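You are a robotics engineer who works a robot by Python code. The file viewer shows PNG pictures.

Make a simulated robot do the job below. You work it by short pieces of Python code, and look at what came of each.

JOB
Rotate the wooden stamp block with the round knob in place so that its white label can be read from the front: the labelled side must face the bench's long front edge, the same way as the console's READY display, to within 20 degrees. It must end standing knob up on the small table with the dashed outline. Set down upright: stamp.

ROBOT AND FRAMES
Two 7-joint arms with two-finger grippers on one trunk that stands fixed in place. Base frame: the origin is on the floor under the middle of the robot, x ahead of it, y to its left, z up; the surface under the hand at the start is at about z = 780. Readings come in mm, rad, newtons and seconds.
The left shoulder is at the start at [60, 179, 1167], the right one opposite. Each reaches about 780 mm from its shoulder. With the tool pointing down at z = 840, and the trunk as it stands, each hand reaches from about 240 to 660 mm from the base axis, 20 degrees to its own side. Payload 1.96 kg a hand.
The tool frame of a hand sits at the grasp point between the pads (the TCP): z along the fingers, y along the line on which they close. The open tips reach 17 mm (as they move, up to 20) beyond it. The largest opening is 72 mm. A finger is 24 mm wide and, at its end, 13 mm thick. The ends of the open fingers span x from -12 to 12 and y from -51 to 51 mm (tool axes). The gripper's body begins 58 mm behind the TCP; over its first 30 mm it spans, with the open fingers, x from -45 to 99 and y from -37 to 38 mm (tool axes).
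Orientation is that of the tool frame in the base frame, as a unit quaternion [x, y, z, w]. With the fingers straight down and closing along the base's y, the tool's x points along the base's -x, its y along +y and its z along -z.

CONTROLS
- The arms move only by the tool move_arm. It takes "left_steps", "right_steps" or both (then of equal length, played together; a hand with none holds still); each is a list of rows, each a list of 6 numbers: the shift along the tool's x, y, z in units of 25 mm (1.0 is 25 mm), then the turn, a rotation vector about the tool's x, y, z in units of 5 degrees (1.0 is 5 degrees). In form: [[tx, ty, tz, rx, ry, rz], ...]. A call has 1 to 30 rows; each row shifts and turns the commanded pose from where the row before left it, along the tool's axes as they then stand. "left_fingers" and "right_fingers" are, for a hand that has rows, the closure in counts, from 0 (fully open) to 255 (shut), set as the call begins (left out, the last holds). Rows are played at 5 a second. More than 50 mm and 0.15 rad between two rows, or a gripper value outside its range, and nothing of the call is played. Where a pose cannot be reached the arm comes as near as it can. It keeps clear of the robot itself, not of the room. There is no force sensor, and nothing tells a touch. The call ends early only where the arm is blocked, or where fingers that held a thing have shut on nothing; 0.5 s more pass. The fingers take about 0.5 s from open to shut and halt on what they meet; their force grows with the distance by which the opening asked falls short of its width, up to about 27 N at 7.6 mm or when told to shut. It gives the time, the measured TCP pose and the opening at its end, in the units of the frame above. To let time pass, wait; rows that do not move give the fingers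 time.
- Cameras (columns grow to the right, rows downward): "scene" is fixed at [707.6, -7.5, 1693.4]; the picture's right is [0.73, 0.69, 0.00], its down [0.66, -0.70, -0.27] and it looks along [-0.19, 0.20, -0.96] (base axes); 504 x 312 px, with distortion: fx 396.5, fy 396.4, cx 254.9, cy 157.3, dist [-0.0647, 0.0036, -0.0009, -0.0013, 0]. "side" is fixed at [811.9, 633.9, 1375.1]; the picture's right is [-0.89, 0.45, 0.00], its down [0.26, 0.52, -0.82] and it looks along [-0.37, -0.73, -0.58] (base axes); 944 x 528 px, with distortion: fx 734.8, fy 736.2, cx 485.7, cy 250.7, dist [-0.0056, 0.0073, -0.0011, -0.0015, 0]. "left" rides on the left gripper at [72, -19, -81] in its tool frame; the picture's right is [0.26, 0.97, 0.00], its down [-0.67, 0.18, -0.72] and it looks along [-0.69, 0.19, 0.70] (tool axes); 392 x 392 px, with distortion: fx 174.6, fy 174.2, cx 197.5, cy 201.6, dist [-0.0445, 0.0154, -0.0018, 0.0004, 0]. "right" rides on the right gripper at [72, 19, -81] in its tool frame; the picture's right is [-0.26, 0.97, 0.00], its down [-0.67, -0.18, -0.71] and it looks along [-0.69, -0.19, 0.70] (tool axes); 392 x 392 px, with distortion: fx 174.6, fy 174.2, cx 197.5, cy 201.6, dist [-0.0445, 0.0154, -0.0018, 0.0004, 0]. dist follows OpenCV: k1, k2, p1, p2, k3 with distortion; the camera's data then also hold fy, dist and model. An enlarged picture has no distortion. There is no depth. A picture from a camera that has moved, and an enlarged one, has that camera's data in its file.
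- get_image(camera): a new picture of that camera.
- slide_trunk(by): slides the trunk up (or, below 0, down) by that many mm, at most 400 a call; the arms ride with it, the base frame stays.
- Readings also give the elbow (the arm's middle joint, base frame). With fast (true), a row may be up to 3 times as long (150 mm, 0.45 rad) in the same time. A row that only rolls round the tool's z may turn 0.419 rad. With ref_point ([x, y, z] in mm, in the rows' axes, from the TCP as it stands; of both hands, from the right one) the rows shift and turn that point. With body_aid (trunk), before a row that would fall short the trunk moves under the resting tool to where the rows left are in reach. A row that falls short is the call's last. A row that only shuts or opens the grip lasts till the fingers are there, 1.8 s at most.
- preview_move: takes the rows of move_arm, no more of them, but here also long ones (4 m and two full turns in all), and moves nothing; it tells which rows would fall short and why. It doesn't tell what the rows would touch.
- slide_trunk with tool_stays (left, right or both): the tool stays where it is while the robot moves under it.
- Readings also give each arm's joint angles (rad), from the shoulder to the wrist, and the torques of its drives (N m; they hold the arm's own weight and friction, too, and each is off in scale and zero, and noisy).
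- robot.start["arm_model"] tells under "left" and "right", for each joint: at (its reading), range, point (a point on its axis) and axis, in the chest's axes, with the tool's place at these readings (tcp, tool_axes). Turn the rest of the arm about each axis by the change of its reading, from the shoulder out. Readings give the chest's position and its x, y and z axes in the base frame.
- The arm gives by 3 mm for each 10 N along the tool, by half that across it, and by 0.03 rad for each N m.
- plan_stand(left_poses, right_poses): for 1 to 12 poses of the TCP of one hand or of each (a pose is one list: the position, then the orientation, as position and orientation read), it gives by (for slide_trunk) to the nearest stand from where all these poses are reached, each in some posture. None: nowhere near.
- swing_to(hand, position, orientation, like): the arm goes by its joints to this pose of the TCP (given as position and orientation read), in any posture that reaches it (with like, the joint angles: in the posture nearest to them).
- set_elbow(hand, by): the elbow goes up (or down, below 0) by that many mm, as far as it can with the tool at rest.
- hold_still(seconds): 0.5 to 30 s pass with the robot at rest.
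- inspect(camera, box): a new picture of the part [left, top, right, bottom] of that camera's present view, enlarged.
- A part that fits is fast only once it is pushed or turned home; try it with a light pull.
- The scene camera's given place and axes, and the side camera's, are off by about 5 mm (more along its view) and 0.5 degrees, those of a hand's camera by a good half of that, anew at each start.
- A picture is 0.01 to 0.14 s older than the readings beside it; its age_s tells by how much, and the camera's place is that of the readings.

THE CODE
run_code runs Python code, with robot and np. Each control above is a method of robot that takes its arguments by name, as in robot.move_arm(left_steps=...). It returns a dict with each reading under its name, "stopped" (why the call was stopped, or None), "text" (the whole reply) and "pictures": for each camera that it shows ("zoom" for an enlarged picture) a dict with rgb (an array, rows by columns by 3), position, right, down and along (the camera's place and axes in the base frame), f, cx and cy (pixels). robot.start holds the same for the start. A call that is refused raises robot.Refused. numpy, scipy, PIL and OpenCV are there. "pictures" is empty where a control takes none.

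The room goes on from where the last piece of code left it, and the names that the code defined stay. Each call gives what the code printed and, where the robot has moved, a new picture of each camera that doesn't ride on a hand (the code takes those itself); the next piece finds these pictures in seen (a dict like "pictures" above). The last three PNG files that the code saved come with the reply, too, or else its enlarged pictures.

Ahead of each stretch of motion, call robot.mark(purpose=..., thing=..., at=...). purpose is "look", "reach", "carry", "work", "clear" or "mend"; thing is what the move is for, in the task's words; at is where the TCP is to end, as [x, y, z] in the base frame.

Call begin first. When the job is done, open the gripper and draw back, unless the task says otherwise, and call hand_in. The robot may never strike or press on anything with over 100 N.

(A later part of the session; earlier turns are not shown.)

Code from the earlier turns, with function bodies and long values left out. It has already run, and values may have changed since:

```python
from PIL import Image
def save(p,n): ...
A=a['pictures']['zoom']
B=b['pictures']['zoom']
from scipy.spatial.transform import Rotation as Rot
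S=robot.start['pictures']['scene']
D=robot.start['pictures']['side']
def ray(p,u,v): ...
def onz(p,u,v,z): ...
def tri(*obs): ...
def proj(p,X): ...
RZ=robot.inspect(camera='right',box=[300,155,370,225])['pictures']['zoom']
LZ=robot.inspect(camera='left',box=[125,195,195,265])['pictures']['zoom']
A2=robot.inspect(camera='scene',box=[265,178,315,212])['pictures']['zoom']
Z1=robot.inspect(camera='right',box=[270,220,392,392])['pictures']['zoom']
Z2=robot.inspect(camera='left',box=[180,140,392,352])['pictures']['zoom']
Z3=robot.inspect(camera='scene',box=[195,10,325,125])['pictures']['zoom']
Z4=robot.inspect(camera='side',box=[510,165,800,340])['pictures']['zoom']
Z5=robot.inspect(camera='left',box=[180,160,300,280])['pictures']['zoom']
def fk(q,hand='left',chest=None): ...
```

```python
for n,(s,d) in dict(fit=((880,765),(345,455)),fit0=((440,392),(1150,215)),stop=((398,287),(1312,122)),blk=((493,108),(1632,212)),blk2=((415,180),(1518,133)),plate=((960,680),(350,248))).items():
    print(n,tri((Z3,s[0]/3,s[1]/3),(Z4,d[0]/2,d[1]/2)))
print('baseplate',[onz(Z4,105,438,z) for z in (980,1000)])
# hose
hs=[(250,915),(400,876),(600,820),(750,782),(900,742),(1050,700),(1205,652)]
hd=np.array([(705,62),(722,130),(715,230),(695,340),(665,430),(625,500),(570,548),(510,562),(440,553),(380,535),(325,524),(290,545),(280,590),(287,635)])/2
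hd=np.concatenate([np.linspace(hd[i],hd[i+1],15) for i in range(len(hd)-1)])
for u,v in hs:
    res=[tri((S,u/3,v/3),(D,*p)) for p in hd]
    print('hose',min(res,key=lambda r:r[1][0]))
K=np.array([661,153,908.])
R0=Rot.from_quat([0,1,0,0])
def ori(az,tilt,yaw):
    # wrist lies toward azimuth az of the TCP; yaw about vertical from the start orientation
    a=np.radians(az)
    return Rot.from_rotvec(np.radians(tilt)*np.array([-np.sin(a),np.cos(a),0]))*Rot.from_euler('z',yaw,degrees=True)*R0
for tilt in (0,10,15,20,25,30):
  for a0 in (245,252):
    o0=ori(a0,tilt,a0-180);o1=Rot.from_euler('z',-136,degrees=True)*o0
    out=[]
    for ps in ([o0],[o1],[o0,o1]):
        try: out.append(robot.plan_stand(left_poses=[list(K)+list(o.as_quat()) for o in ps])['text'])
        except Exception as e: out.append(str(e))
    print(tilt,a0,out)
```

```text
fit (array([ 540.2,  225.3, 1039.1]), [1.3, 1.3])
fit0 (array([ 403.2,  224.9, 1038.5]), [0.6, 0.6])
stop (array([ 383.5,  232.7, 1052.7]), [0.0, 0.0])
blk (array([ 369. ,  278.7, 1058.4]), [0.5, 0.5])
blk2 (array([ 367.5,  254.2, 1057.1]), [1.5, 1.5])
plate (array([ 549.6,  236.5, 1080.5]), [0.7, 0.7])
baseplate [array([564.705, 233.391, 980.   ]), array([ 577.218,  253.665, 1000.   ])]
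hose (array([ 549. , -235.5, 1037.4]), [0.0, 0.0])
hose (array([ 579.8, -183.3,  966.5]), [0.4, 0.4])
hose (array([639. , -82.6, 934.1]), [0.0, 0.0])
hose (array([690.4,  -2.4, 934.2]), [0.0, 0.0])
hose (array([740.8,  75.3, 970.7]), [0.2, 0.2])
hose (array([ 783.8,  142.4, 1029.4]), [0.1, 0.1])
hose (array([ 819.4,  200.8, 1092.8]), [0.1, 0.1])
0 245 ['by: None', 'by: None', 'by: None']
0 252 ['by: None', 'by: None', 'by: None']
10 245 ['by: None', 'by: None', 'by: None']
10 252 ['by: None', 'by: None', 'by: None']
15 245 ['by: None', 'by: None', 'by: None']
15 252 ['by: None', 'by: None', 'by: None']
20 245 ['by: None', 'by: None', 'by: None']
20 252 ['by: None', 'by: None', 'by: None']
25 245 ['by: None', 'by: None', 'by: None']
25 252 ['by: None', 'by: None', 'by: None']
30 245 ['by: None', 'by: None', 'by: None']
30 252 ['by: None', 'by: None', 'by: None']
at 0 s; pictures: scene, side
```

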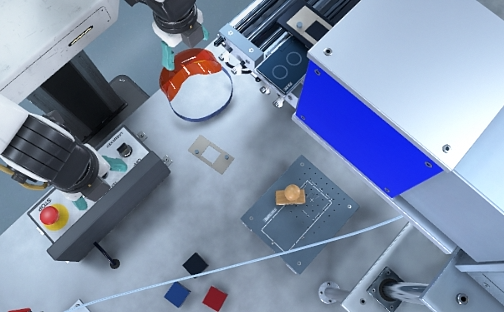

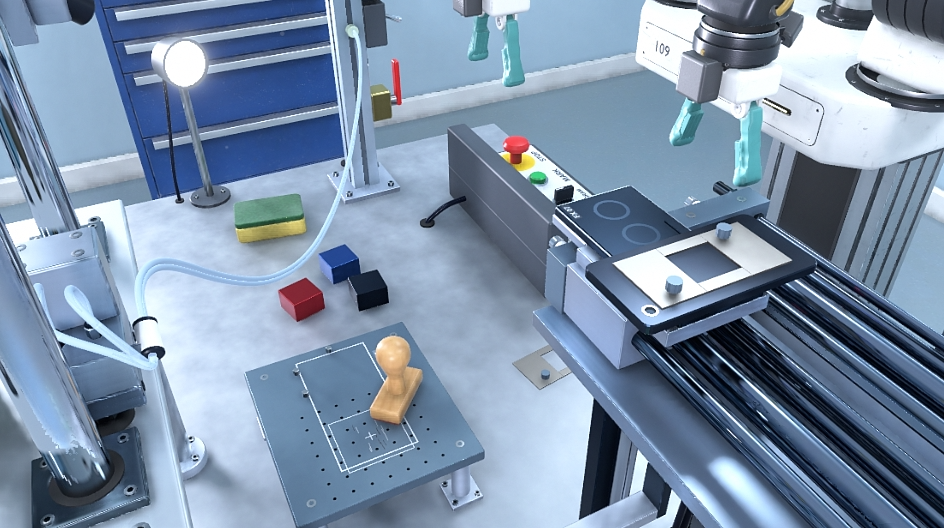

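```python
def rows_between(poses):
    rows=[]
    for (p0,r0),(p1,r1) in zip(poses[:-1],poses[1:]):
        rows.append([float(x) for x in list(r0.inv().apply(np.array(p1)-p0)/25)+list(np.degrees((r0.inv()*r1).as_rotvec())/5)])
    return rows
P0=np.array(robot.start['left_position']);Q0=Rot.from_quat(robot.start['left_orientation'])
print(ori(180,20,0).as_matrix())
for tilt in (5,10,15,20,25,30,40):
    out=[]
    for az in (110,120,130,140,160,180,200,215,225,235,245):
        o=ori(az,tilt,az-180)
        w=K-188*o.apply([0,0,1])
        out.append((az,int(np.hypot(w[0]-60,w[1]-179)),robot.plan_stand(left_poses=[list(K)+list(o.as_quat())])['by']))
    print(tilt,out)
for az,tilt in ((180,10),(180,15),(245,20),(245,25),(245,30),(235,25)):
    o=ori(az,tilt,az-180)
    w=K-188*o.apply([0,0,1])
    r=robot.preview_move(left_steps=rows_between([(P0,Q0),(K,o)]))
    print(az,tilt,np.linalg.norm(w-[60,179,1167]),r['text'])
```

```text
[[-0.94   0.     0.342]
 [-0.     1.    -0.   ]
 [-0.342 -0.    -0.94 ]]
5 [(110, 595, None), (120, 592, None), (130, 590, None), (140, 588, None), (160, 585, None), (180, 585, None), (200, 586, None), (215, 588, None), (225, 590, None), (235, 592, None), (245, 595, None)]
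10 [(110, 589, None), (120, 584, None), (130, 580, None), (140, 576, None), (160, 570, None), (180, 568, None), (200, 571, None), (215, 575, None), (225, 579, None), (235, 584, None), (245, 589, None)]
15 [(110, 584, None), (120, 576, None), (130, 569, None), (140, 563, None), (160, 555, -100.0), (180, 552, -100.0), (200, 556, -100.0), (215, 563, None), (225, 569, None), (235, 576, None), (245, 584, None)]
20 [(110, 580, None), (120, 569, None), (130, 560, None), (140, 551, -100.0), (160, 540, -100.0), (180, 537, -100.0), (200, 542, -100.0), (215, 551, -100.0), (225, 560, None), (235, 569, None), (245, 579, None)]
25 [(110, 575, None), (120, 562, None), (130, 551, -100.0), (140, 540, -100.0), (160, 526, -100.0), (180, 522, -100.0), (200, 529, -100.0), (215, 540, -100.0), (225, 550, -100.0), (235, 562, None), (245, 575, None)]
30 [(110, 572, None), (120, 556, -100.0), (130, 542, -100.0), (140, 530, -100.0), (160, 512, -100.0), (180, 507, -100.0), (200, 515, -100.0), (215, 530, -100.0), (225, 542, -100.0), (235, 556, -100.0), (245, 572, None)]
40 [(110, 566, None), (120, 546, -100.0), (130, 527, -100.0), (140, 511, -100.0), (160, 487, -100.0), (180, 480, -100.0), (200, 492, -100.0), (215, 510, -100.0), (225, 527, -100.0), (235, 546, -100.0), (245, 566, None)]
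180 10 573.7221986154944 every row is in reach
180 15 558.345221880315 every row is in reach
245 20 585.7967471213798 left hand would fall short: row 1 (row 1: joint 6 at its end (1 is at the shoulder); short by 22.0 mm and 0.07 rad; another posture of the arm reaches the last pose; with body_aid the robot looks for a place from which the rows are in reach)
245 25 582.6026382951344 left hand would fall short: row 1 (row 1: joint 6 at its end (1 is at the shoulder); short by 15.0 mm and 0.052 rad; another posture of the arm reaches the last pose; with body_aid the robot looks for a place from which the rows are in reach)
245 30 580.2104983394674 left hand would fall short: row 1 (row 1: joint 6 at its end (1 is at the shoulder); short by 9.0 mm and 0.035 rad; another posture of the arm reaches the last pose; with body_aid the robot looks for a place from which the rows are in reach)
235 25 569.7797854883428 every row is in reach
at 0 s; pictures: scene, side
```

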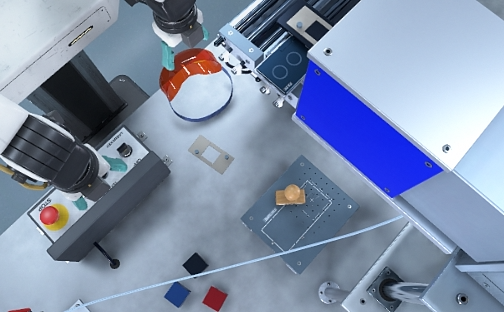

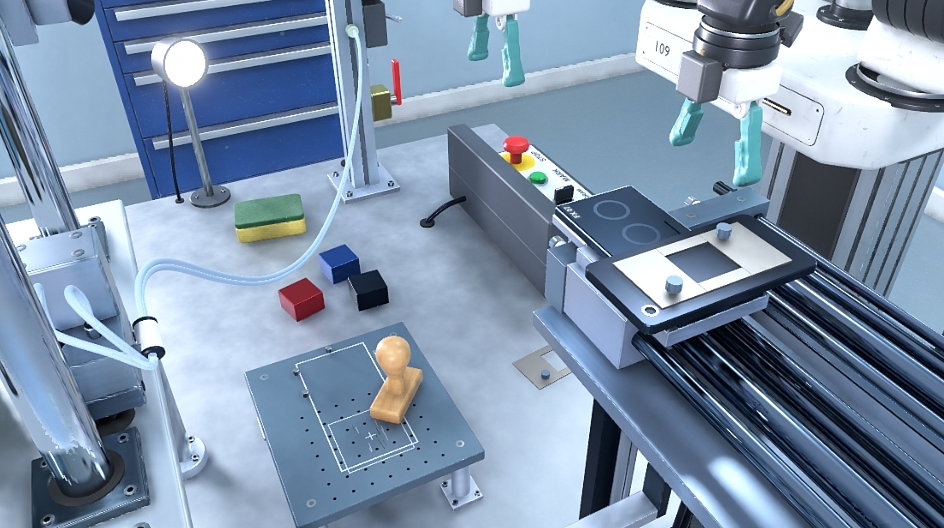

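```python
from scipy.optimize import least_squares
obs=[]
def add(cam,p,s,**pts):
    for n,(u,v) in pts.items(): obs.append((cam,n,ray(p,(u+.5)/s-.5,(v+.5)/s-.5),p))
add('L',LZ,2,s2=(652,245),s3=(553,540),cross=(424,380),a=(548,312),ai=(564,328),b=(504,469),bi=(525,461))
add('R',RZ,2,a=(624,231),ai=(640,247),c=(239,503),knob=(503,480))
add('S',A,1,a=(306,91),ai=(320,92),b=(417,189),bi=(415,176),c=(333,266),cross=(326,178),s2=(283,19),s3=(494,207),s1=(56.5,258.5),knob=(239.5,144))
add('D',B,1,c=(159,457),cross=(344,505),s1=(442.5,63),knob=(443,145))
add('D',D,2,s2=(920,887),s3=(622,1006),a=(836,884),b=(683,942),ai=(830,895),bi=(697,946))
def ba():
    cams=['L','R','S','D'];names=sorted({o[1] for o in obs})
    def res(x):
        c=x[:24].reshape(4,6);X=x[24:].reshape(-1,3);r=[]
        for cam,n,(o,d),p in obs:
            e=c[cams.index(cam)];M=np.stack([p['right'],p['down'],p['along']],1)
            r+=list(np.cross(X[names.index(n)]-o-M@e[:3],Rot.from_rotvec(M@np.radians(e[3:])).apply(d))/(0.8 if n=='knob' else 0.4))
        for i,s in enumerate((.55,.55,1,1)):
            r+=list(c[i,:3]/(np.array([3,3,5])*s))+list(c[i,3:]/(0.3*s))
        return np.array(r)
    s=least_squares(res,np.r_[np.zeros(24),np.tile([680,170,850.],len(names))])
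    print(s.cost,s.x[:24].reshape(4,6))
    return dict(zip(names,s.x[24:].reshape(-1,3).round(1)))
pts=ba();print(pts)
K=pts['knob'].copy()
from scipy.spatial.transform import Slerp
def bez(Ps,t):
    Ps=[np.array(p,float) for p in Ps]
    while len(Ps)>1: Ps=[(1-t)*a+t*b for a,b in zip(Ps[:-1],Ps[1:])]
    return Ps[0]
ease=lambda t:t*t*(3-2*t)
def approach(az,tilt,n=22):
    o=ori(az,tilt,az-180);z=o.apply([0,0,1]);pre=K-60*z
    sl=Slerp([0,1],Rot.concatenate([Q0,o]))
    out=[(P0,Q0)]
    for i in range(1,n+1):
        t=ease(i/n)
        out.append((bez([P0,P0+[0,-85,25],pre-75*z+[-70,15,0],pre],t),sl(ease(t)*.5+t*.5)))
    return out
for tilt in (25,30,35):
  for az in (234,237,240,243):
    ps=approach(az,tilt,12)+[(K,ori(az,tilt,az-180))]
    ps+=[(K+[0,0,7],ori(a,tilt,a-180)) for a in np.linspace(az,az-68,5)]
    ps+=[(K,ori(a,tilt,a-180)) for a in np.linspace(az-68,az,5)]
    ps+=[(K+[0,0,7],ori(a,tilt,a-180)) for a in np.linspace(az,az-68,5)]
    print(tilt,az,robot.preview_move(left_steps=rows_between(ps))['text'])
```

```text
8.3103719327272 [[-0.658  0.669  1.874  0.001 -0.021  0.03 ]
 [-0.818 -0.467 -2.075  0.031 -0.001 -0.063]
 [ 2.154 -1.734 -0.984  0.197  0.355 -0.198]
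 [ 0.81   1.288  1.941 -0.146  0.205  0.161]]
{'a': array([665.3, 216.2, 850.1]), 'ai': array([670.4, 220.8, 850.2]), 'b': array([736.4, 216.2, 851.2]), 'bi': array([731.6, 220.8, 850.8]), 'c': array([730.9, 160.7, 850. ]), 'cross': array([700.8, 190.3, 850.5]), 'knob': array([662.2, 161.3, 910.3]), 's1': array([632.5,  72.3, 850.1]), 's2': array([632.6, 235.6, 850.5]), 's3': array([769. , 235.3, 851.2])}
25 234 every row is in reach
25 237 every row is in reach
25 240 left hand would fall short: row 12, 13, 24 (row 12: joint 6 at its end (1 is at the shoulder); short by 8.0 mm and 0.017 rad; another posture of the arm reaches the last pose; with body_aid the robot looks for a place from which the rows are in reach)
25 243 left hand would fall short: row 11, 12, 13, 14, 23, 24 (row 11: joint 6 at its end (1 is at the shoulder); short by 19.0 mm and 0.035 rad; another posture of the arm reaches the last pose; with body_aid the robot looks for a place from which the rows are in reach)
30 234 every row is in reach
30 237 every row is in reach
30 240 every row is in reach
30 243 left hand would fall short: row 11, 12, 13, 14 (row 11: joint 6 at its end (1 is at the shoulder); short by 5.0 mm and 0.017 rad; another posture of the arm reaches the last pose; with body_aid the robot looks for a place from which the rows are in reach)
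35 234 every row is in reach
35 237 every row is in reach
35 240 every row is in reach
35 243 left hand would fall short: row 12 (row 12: joint 6 at its end (1 is at the shoulder); short by 3.0 mm and 0.0 rad; another posture of the arm reaches the last pose; with body_aid the robot looks for a place from which the rows are in reach)
at 0 s; pictures: scene, side
```

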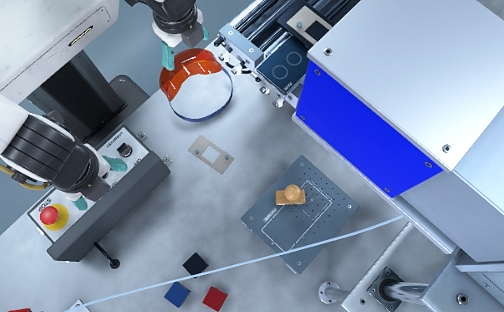

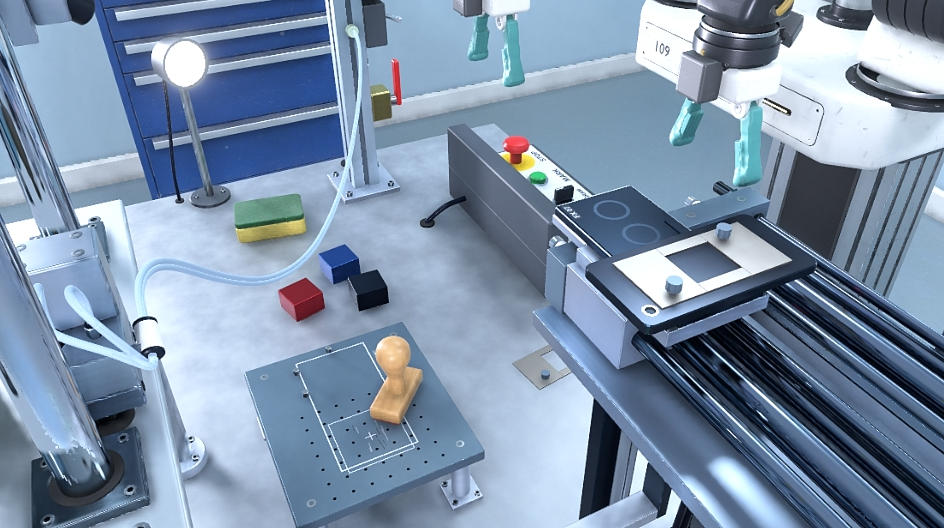

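```python
AZ,TILT=239,30
ps=approach(AZ,TILT,20)
import itertools
def boxd(X,p,r,lo,hi):
    x=r.inv().apply(X-p);return np.linalg.norm(np.maximum(0,np.maximum(np.array(lo)-x,x-np.array(hi))),axis=1).min()
rail=np.array([[540,220,1039],[403,220,1038],[378,230,1057],[367,254,1057],[550,233,1081],[480,233,1081],[515,233,1081],[435,220,1040],[565,233,980],[510,220,1039]])
rh=np.array(list(itertools.product((333,380,432,477),(-35,),(1125,1160,1220,1280)))+[(432,-24,1050),(432,-24,1090)])
for p,r in ps:
    print(p.round(0),[ (round(boxd(X,p,r,(-12,-51,-58),(12,51,20))),round(boxd(X,p,r,(-50,-40,-130),(99,40,-58))),round(boxd(X,p,r,(-38,-38,-225),(38,38,-130)))) for X in (rail,rh)], (p-188*r.apply([0,0,1])).round(0))
rw=np.array(rows_between(ps));print(np.linalg.norm(rw[:,:3],axis=1).max()*25,np.linalg.norm(rw[:,3:],axis=1).max()*5)
print(robot.preview_move(left_steps=rw.tolist())['text'])
```

```text
[ 350.  198. 1061.] [(7, 62, 134), (182, 187, 195)] [ 350.  198. 1249.]
[ 350.  196. 1062.] [(8, 63, 135), (180, 186, 193)] [ 350.  196. 1250.]
[ 351.  191. 1063.] [(13, 65, 137), (175, 181, 187)] [ 349.  191. 1251.]
[ 352.  184. 1065.] [(15, 67, 139), (167, 175, 178)] [ 349.  182. 1253.]
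[ 357.  174. 1067.] [(13, 71, 142), (157, 166, 166)] [ 351.  171. 1254.]
[ 364.  165. 1067.] [(15, 75, 145), (147, 152, 151)] [ 355.  159. 1255.]
[ 376.  155. 1067.] [(22, 79, 148), (135, 136, 135)] [ 362.  145. 1254.]
[ 392.  146. 1064.] [(25, 83, 149), (122, 117, 119)] [ 373.  132. 1251.]
[ 413.  138. 1060.] [(29, 78, 144), (108, 94, 104)] [ 388.  118. 1245.]
[ 438.  133. 1054.] [(34, 72, 138), (98, 75, 88)] [ 407.  106. 1237.]
[ 465.  129. 1046.] [(43, 68, 131), (99, 62, 79)] [ 429.   94. 1227.]
[ 494.  126. 1036.] [(54, 69, 126), (111, 46, 61)] [ 453.   83. 1214.]
[ 523.  125. 1025.] [(50, 66, 123), (125, 34, 49)] [ 479.   74. 1201.]
[ 550.  126. 1014.] [(55, 66, 119), (147, 44, 47)] [ 504.   67. 1187.]
[ 576.  127. 1003.] [(59, 67, 116), (169, 64, 64)] [ 528.   62. 1173.]
[597. 129. 992.] [(58, 72, 113), (185, 76, 69)] [ 549.   59. 1160.]
[615. 131. 982.] [(61, 78, 112), (195, 86, 76)] [ 567.   56. 1148.]
[629. 133. 974.] [(67, 84, 113), (205, 98, 81)] [ 581.   55. 1138.]
[639. 134. 968.] [(72, 90, 115), (212, 109, 87)] [ 591.   55. 1131.]
[645. 135. 964.] [(75, 94, 116), (217, 115, 90)] [ 596.   55. 1127.]
[647. 136. 962.] [(77, 95, 116), (219, 117, 91)] [ 598.   55. 1125.]
30.863183227139103 6.1020108562296285
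every row is in reach
at 0 s; pictures: scene, side
```

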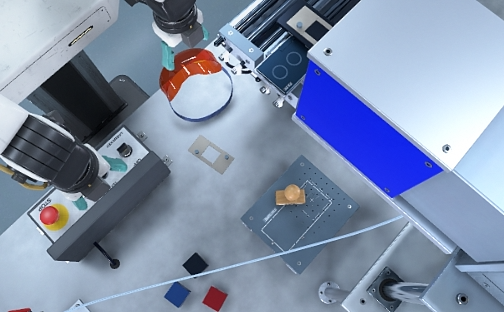

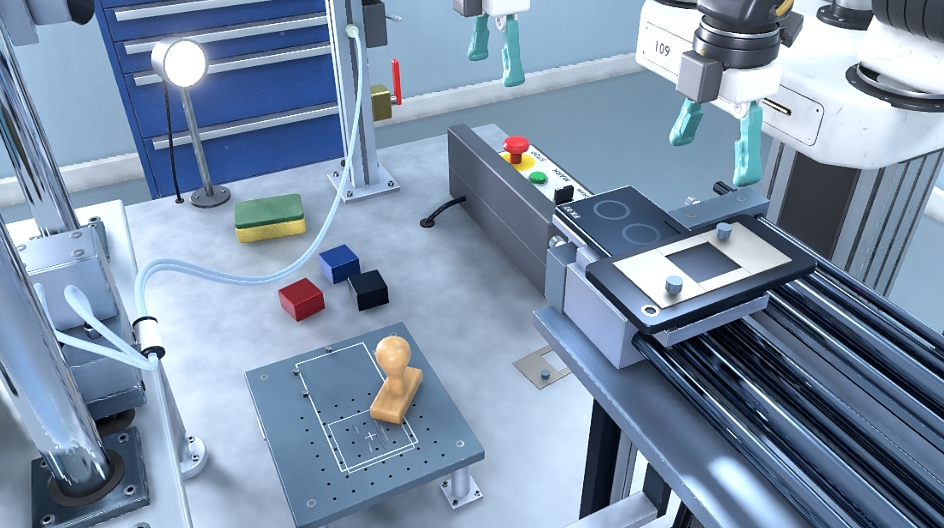

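```python
def approach(az,tilt,n=22):
    o=ori(az,tilt,az-180);z=o.apply([0,0,1]);pre=K-55*z
    sl=Slerp([0,1],Rot.concatenate([Q0,o]))
    out=[(P0,Q0)]
    for i in range(1,n+1):
        t=ease(i/n)
        out.append((bez([P0,P0+[0,-90,32],pre-70*z+[-70,15,0],pre],t),sl(t**1.8)))
    return out
ps=approach(AZ,TILT,22)
cl=np.array([[ min(boxd(X,p,r,(-12,-45,-58),(12,45,20)),boxd(X,p,r,(-50,-40,-130),(99,40,-58)),boxd(X,p,r,(-38,-38,-225),(38,38,-130))) for X in (rail,rh)] for p,r in ps]);print(cl.T.round())
rw=rows_between(ps);print(np.linalg.norm(np.array(rw)[:,3:],axis=1).max()*5)
pv=robot.preview_move(left_steps=rw)['text'];print(pv)
assert 'every row' in pv and cl[:,1].min()>45
robot.mark(purpose='reach',thing='stamp',at=[float(x) for x in K])
m=robot.move_arm(left_steps=rw,left_fingers=50);print(m['text'])
cmd=ps[-1]
H=robot.get_image(camera='left')['pictures']['left']
Image.fromarray(H['rgb']).resize((1176,1176),Image.LANCZOS).save('a.png')
print(cmd[0],proj(H,K)*3+1)
```

```text
[[ 12.  13.  16.  14.  14.  18.  26.  29.  32.  38.  42.  51.  51.  49.
   53.  55.  57.  61.  67.  73.  78.  81.  82.]
 [187. 186. 182. 175. 167. 158. 147. 134. 124. 111.  98.  86.  75.  58.
   53.  58.  74.  87.  91.  93.  94.  93.  93.]]
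5.621216578133364
every row is in reach
clock: 5.5
left_position: [646.1, 137.7, 959.0]
left_orientation: [-0.476, 0.84, 0.128, 0.225]
left_width: 58.0
left_joint angles: [-0.387, 1.168, -0.344, 0.944, -0.241, 0.92, 1.44]
left_joint torques: [0.13, -16.99, -2.17, -6.11, -0.38, -0.05, -0.05]
left_elbow: [307.2, 87.0, 1241.8]
right_position: [433.4, -76.5, 1068.7]
right_orientation: [0.0, 1.0, -0.001, -0.001]
right_width: 72.0
right_joint angles: [-0.257, 0.298, 0.016, 1.906, -0.007, 0.937, 0.276]
right_joint torques: [-0.4, -9.33, 0.87, -6.08, -0.17, -0.07, -0.1]
right_elbow: [166.6, -151.1, 1413.7]
left joints allow a turn about the tool's z of: [4.538, -1.745]
trunk travel left (down, up): [-712.0, 278.0]
chest position: [2.5, -0.4, 1166.6]
chest axes: [[1.0, 0.0, -0.0024], [0.0, 1.0, 0.0001], [0.0024, -0.0001, 1.0]]
[648.036 137.728 957.931] [[587.888 444.658]]
at 6 s; pictures: scene, side, a.png
```

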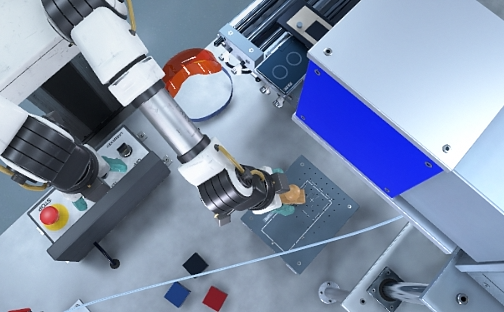

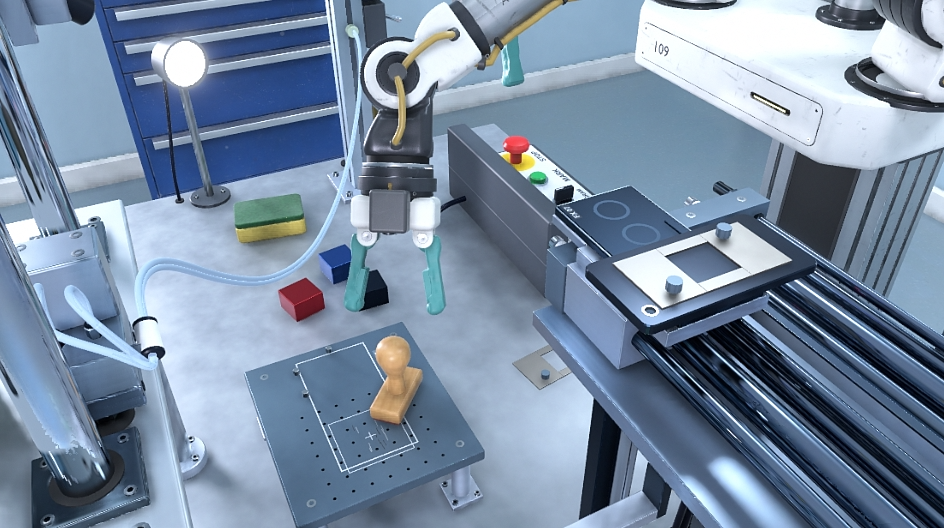

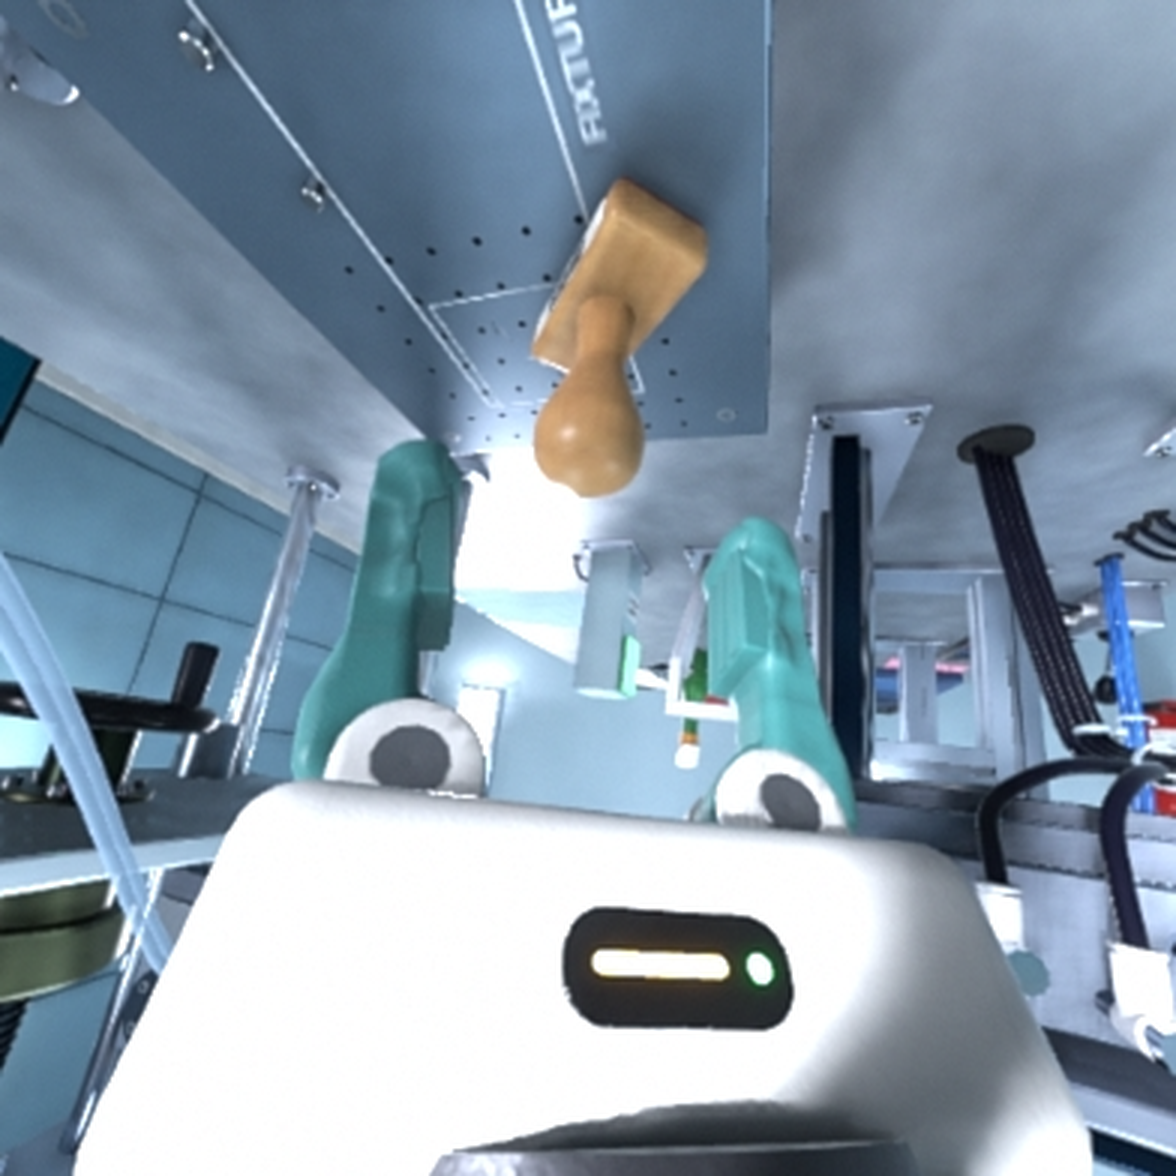

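```python
add('L',H,3,knob=(588.5,442),c=(430,308),s2=(726,414),a=(642,392),s3=(453,439))
pts=ba();print(pts)
Z6=robot.inspect(camera='side',box=[320,200,480,430])['pictures']['zoom']; save(Z6,'a.png')
Z7=robot.inspect(camera='scene',box=[150,110,320,235])['pictures']['zoom']; Image.fromarray(Z7['rgb']).resize((1512,939),Image.LANCZOS).save('b.png')
Z8=robot.inspect(camera='side',box=[330,0,590,200])['pictures']['zoom']; save(Z8,'c.png')
pm=np.array(m['left_position']);rm=Rot.from_quat(m['left_orientation'])
print(proj(Z6,[pm,pm+rm.apply([0,29,10]),pm+rm.apply([0,-29,10]),K]))
print(rm.inv().apply(pts['knob']-pm))
print(fk(m['left_joint angles']))
```

```text
11.096137001064227 [[-0.318  0.673 -0.08   0.019 -0.006  0.04 ]
 [-0.759 -0.463 -2.113  0.032  0.006 -0.054]
 [ 2.184 -1.752 -0.162  0.186  0.367 -0.282]
 [ 1.231  1.374  3.271 -0.182  0.163  0.2  ]]
{'a': array([665.4, 216.4, 850.1]), 'ai': array([670.5, 221. , 850.2]), 'b': array([736.4, 216.4, 851.4]), 'bi': array([731.6, 221. , 851. ]), 'c': array([731. , 160.8, 850. ]), 'cross': array([700.9, 190.5, 850.5]), 'knob': array([662.4, 161.5, 910.2]), 's1': array([632.7,  72.5, 849.9]), 's2': array([632.8, 235.7, 850.2]), 's3': array([768.8, 235.7, 851.7])}
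[[473.174 215.471]
 [545.175 243.623]
 [400.363 237.19 ]
 [465.443 355.215]]
[-0.519 -1.8   56.657]
(array([[  59.9  ,  178.3  , 1066.5  ],
       [  59.716,  178.32 , 1166.5  ],
       [ 128.661,  150.116, 1198.312],
       [ 305.785,   90.482, 1242.621],
       [ 408.262,   70.983, 1224.062],
       [ 595.579,   57.505, 1123.947],
       [ 613.691,   87.717, 1063.456]]), array([644.104, 138.677, 961.465]), array([[-0.44 , -0.86 ,  0.258],
       [-0.743,  0.51 ,  0.433],
       [-0.503, -0.001, -0.864]]))
at 6 s; pictures: a.png, b.png, c.png
```

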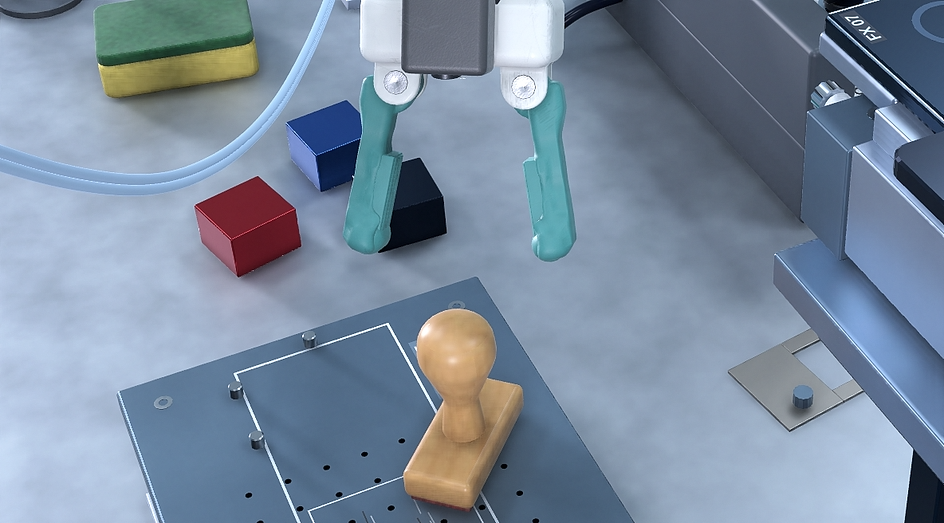

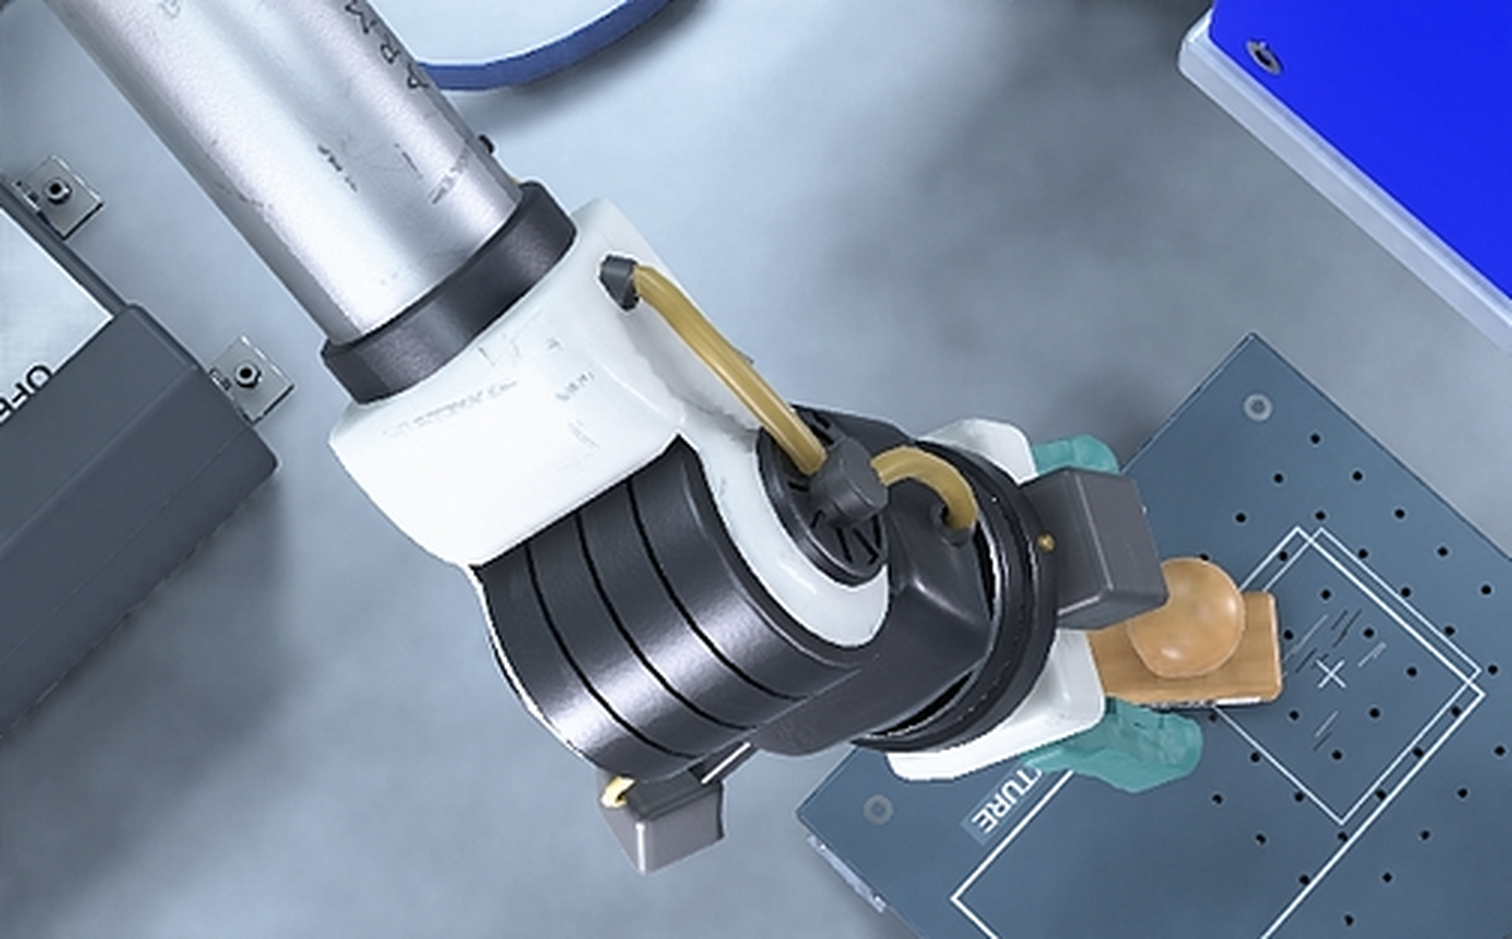

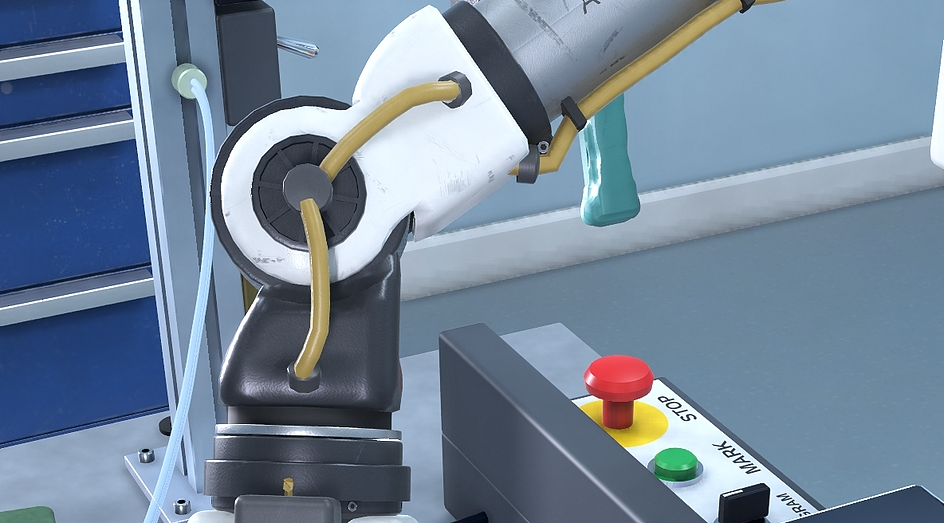

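```python
corr={'S':[2.184,-1.752,-0.162,0.186,0.367,-0.282],'D':[1.231,1.374,3.271,-0.182,0.163,0.2]}
def fix(p,c):
    e=np.array(corr[c]);M=np.stack([p['right'],p['down'],p['along']],1);Rr=Rot.from_rotvec(M@np.radians(e[3:]))
    q=dict(p);q['position']=p['position']+M@e[:3]
    for k in ('right','down','along'): q[k]=Rr.apply(p[k])
    return q
print('plate',tri((fix(Z3,'S'),960/3,680/3),(fix(Z4,'D'),175,124)),tri((fix(Z3,'S'),950/3,712/3),(fix(Z4,'D'),166,149)),'fit',tri((fix(Z3,'S'),880/3,765/3),(fix(Z4,'D'),345/2,455/2)))
hub=tri((fix(Z7,'S'),860/3,475/3),(fix(Z8,'D'),306,188));w=pm-188*rm.apply([0,0,1]);print(hub,w,np.linalg.norm(hub[0]-w))
o=ori(AZ,TILT,AZ-180)
G=cmd[0]+o.apply([-0.5,-1.0,57.5]);print(G)
def go(poses,**kw):
    global cmd,m
    m=robot.move_arm(left_steps=rows_between([cmd]+poses),**kw);cmd=poses[-1]
    print(m['stopped'],m['left_position'],m['left_orientation'],m['left_width'],m['left_joint angles'],m['left_elbow'],'cmd',cmd[0],cmd[1].as_quat())
    return m
ps=[(cmd[0]+(G-cmd[0])*ease(i/6),o) for i in range(1,7)]
pv=robot.preview_move(left_steps=rows_between([cmd]+ps))['text'];print(pv)
assert 'every row' in pv
robot.mark(purpose='reach',thing='stamp',at=[float(x) for x in K])
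go(ps)
H=robot.get_image(camera='left')['pictures']['left']
Image.fromarray(H['rgb']).resize((1176,1176),Image.LANCZOS).save('a.png')
Z6=robot.inspect(camera='side',box=[340,300,460,440])['pictures']['zoom']; save(Z6,'b.png')
Z7=robot.inspect(camera='scene',box=[255,160,335,230])['pictures']['zoom']; Image.fromarray(Z7['rgb']).resize((1008,626),Image.LANCZOS).save('c.png')
```

```text
plate (array([ 551. ,  243.9, 1081. ]), [0.8, 0.8]) (array([ 551.7,  240.8, 1071.8]), [0.4, 0.4]) fit (array([ 541.8,  232.8, 1040. ]), [1.2, 1.2])
(array([ 612.8,   89.6, 1141.9]), [0.4, 0.4]) [ 597.906   56.937 1121.784] 41.15045906158279
[663.924 162.228 908.385]
every row is in reach
None [663.2, 162.6, 910.5] [-0.477, 0.84, 0.129, 0.225] 58.0 [-0.302, 1.358, -0.332, 0.737, -0.227, 0.916, 1.414] [322.7, 107.8, 1193.0] cmd [663.924 162.228 908.385] [-0.476  0.841  0.127  0.225]
at 7 s; pictures: scene, side, a.png, b.png, c.png
```

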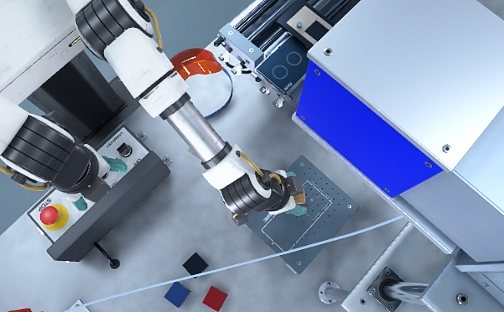

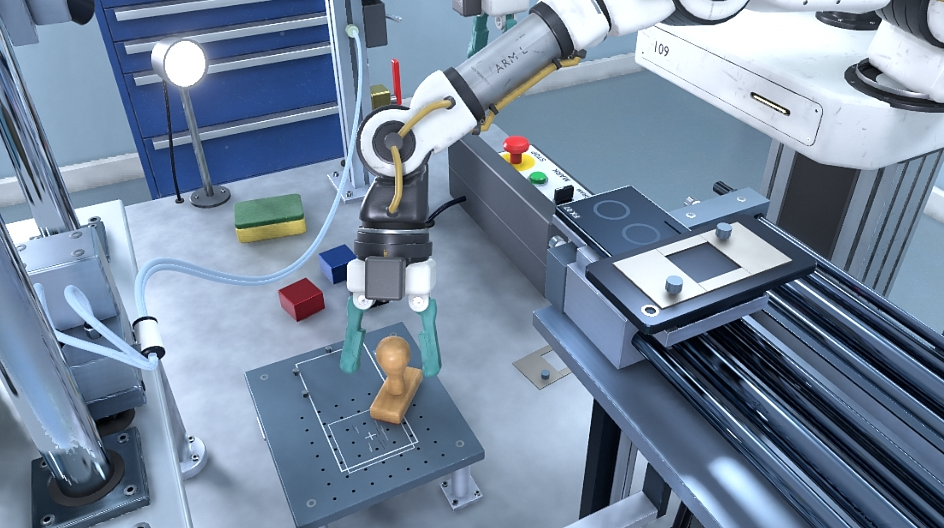

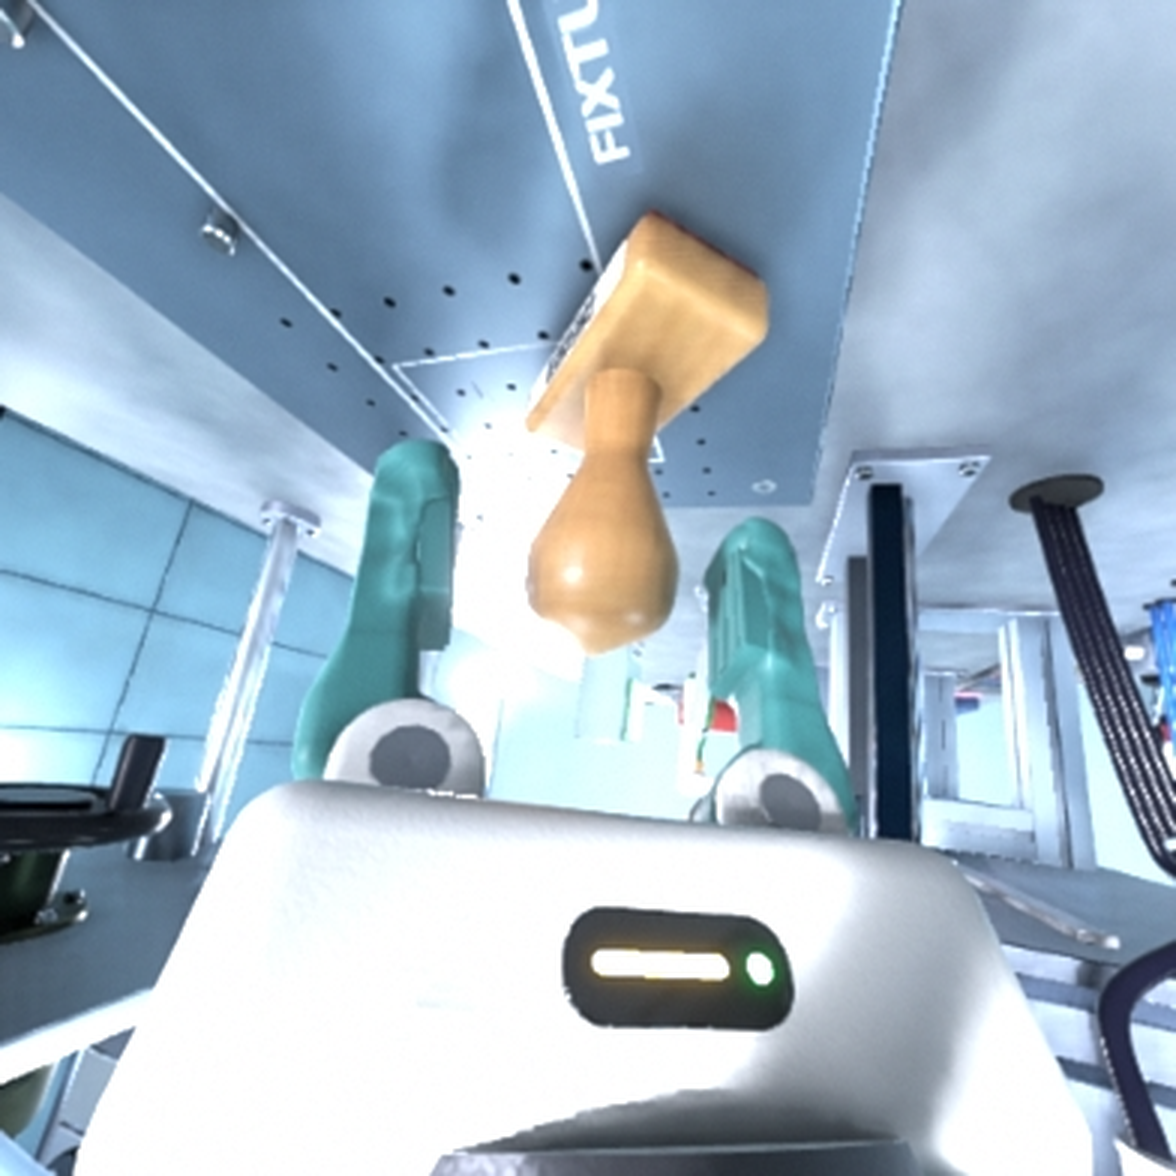

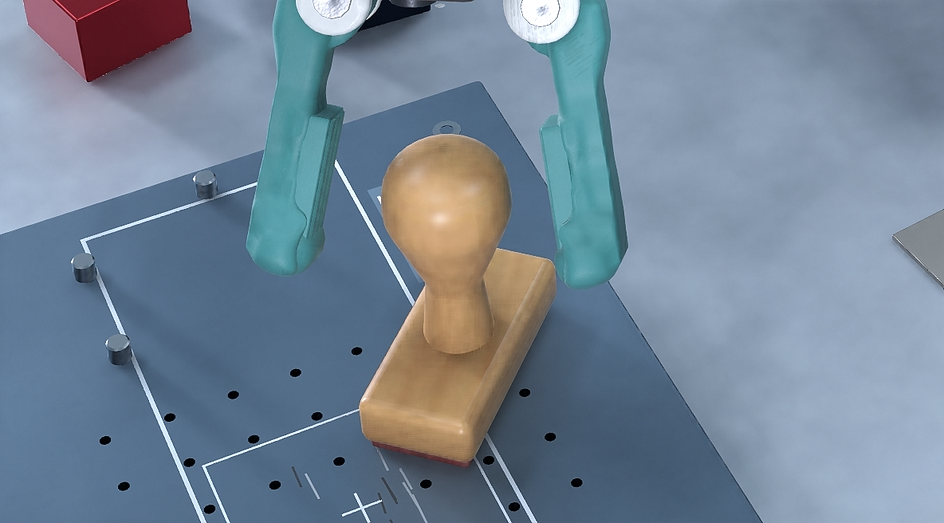

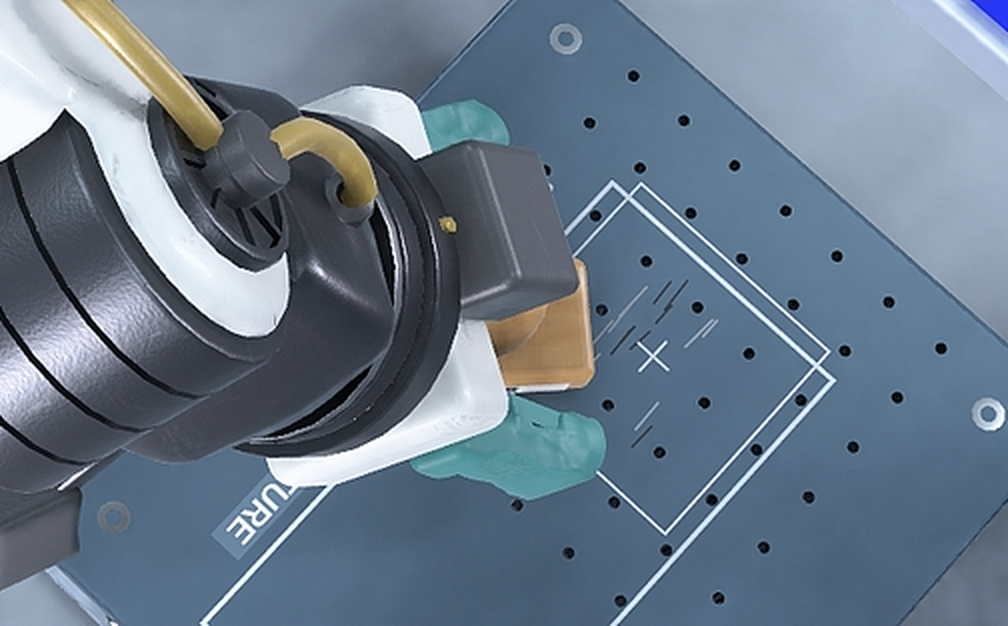

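```python
G=G+o.apply([0,1.8,0])
robot.mark(purpose='reach',thing='stamp',at=[float(x) for x in G])
go([(G,o),(G,o)],left_fingers=255)
def look():
    global H,Z6,Z7
    H=robot.get_image(camera='left')['pictures']['left']
    Image.fromarray(H['rgb']).resize((1176,1176),Image.LANCZOS).save('a.png')
    Z6=robot.inspect(camera='side',box=[340,300,460,440])['pictures']['zoom']; save(Z6,'b.png')
    Z7=robot.inspect(camera='scene',box=[255,160,335,230])['pictures']['zoom']; Image.fromarray(Z7['rgb']).resize((1008,626),Image.LANCZOS).save('c.png')
look()
def turn(p0,p1,a0,a1,n=16,h=8):
    out=[]
    for i in range(1,n+1):
        t=i/n
        s=ease(np.clip((t-0.08)/0.8,0,1));a=a0+(a1-a0)*s
        z=h*min(ease(min(t/0.19,1)),ease(min((1-t)/0.28,1)))
        out.append((p0+(p1-p0)*s+[0,0,z],ori(a,TILT,a-180)))
    return out
ps=turn(G,G,AZ,AZ-68,18)
rw=np.array(rows_between([cmd]+ps));print(np.linalg.norm(rw[:,3:],axis=1).max()*5)
print(robot.preview_move(left_steps=rw.tolist())['text'])
```

```text
None [662.2, 163.5, 910.7] [-0.476, 0.841, 0.13, 0.224] 25.9 [-0.302, 1.354, -0.332, 0.747, -0.227, 0.911, 1.412] [323.1, 109.9, 1193.9] cmd [662.381 163.155 908.385] [-0.476  0.841  0.127  0.225]
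7.069268689986278
every row is in reach
at 8 s; pictures: scene, side, a.png, b.png, c.png
```

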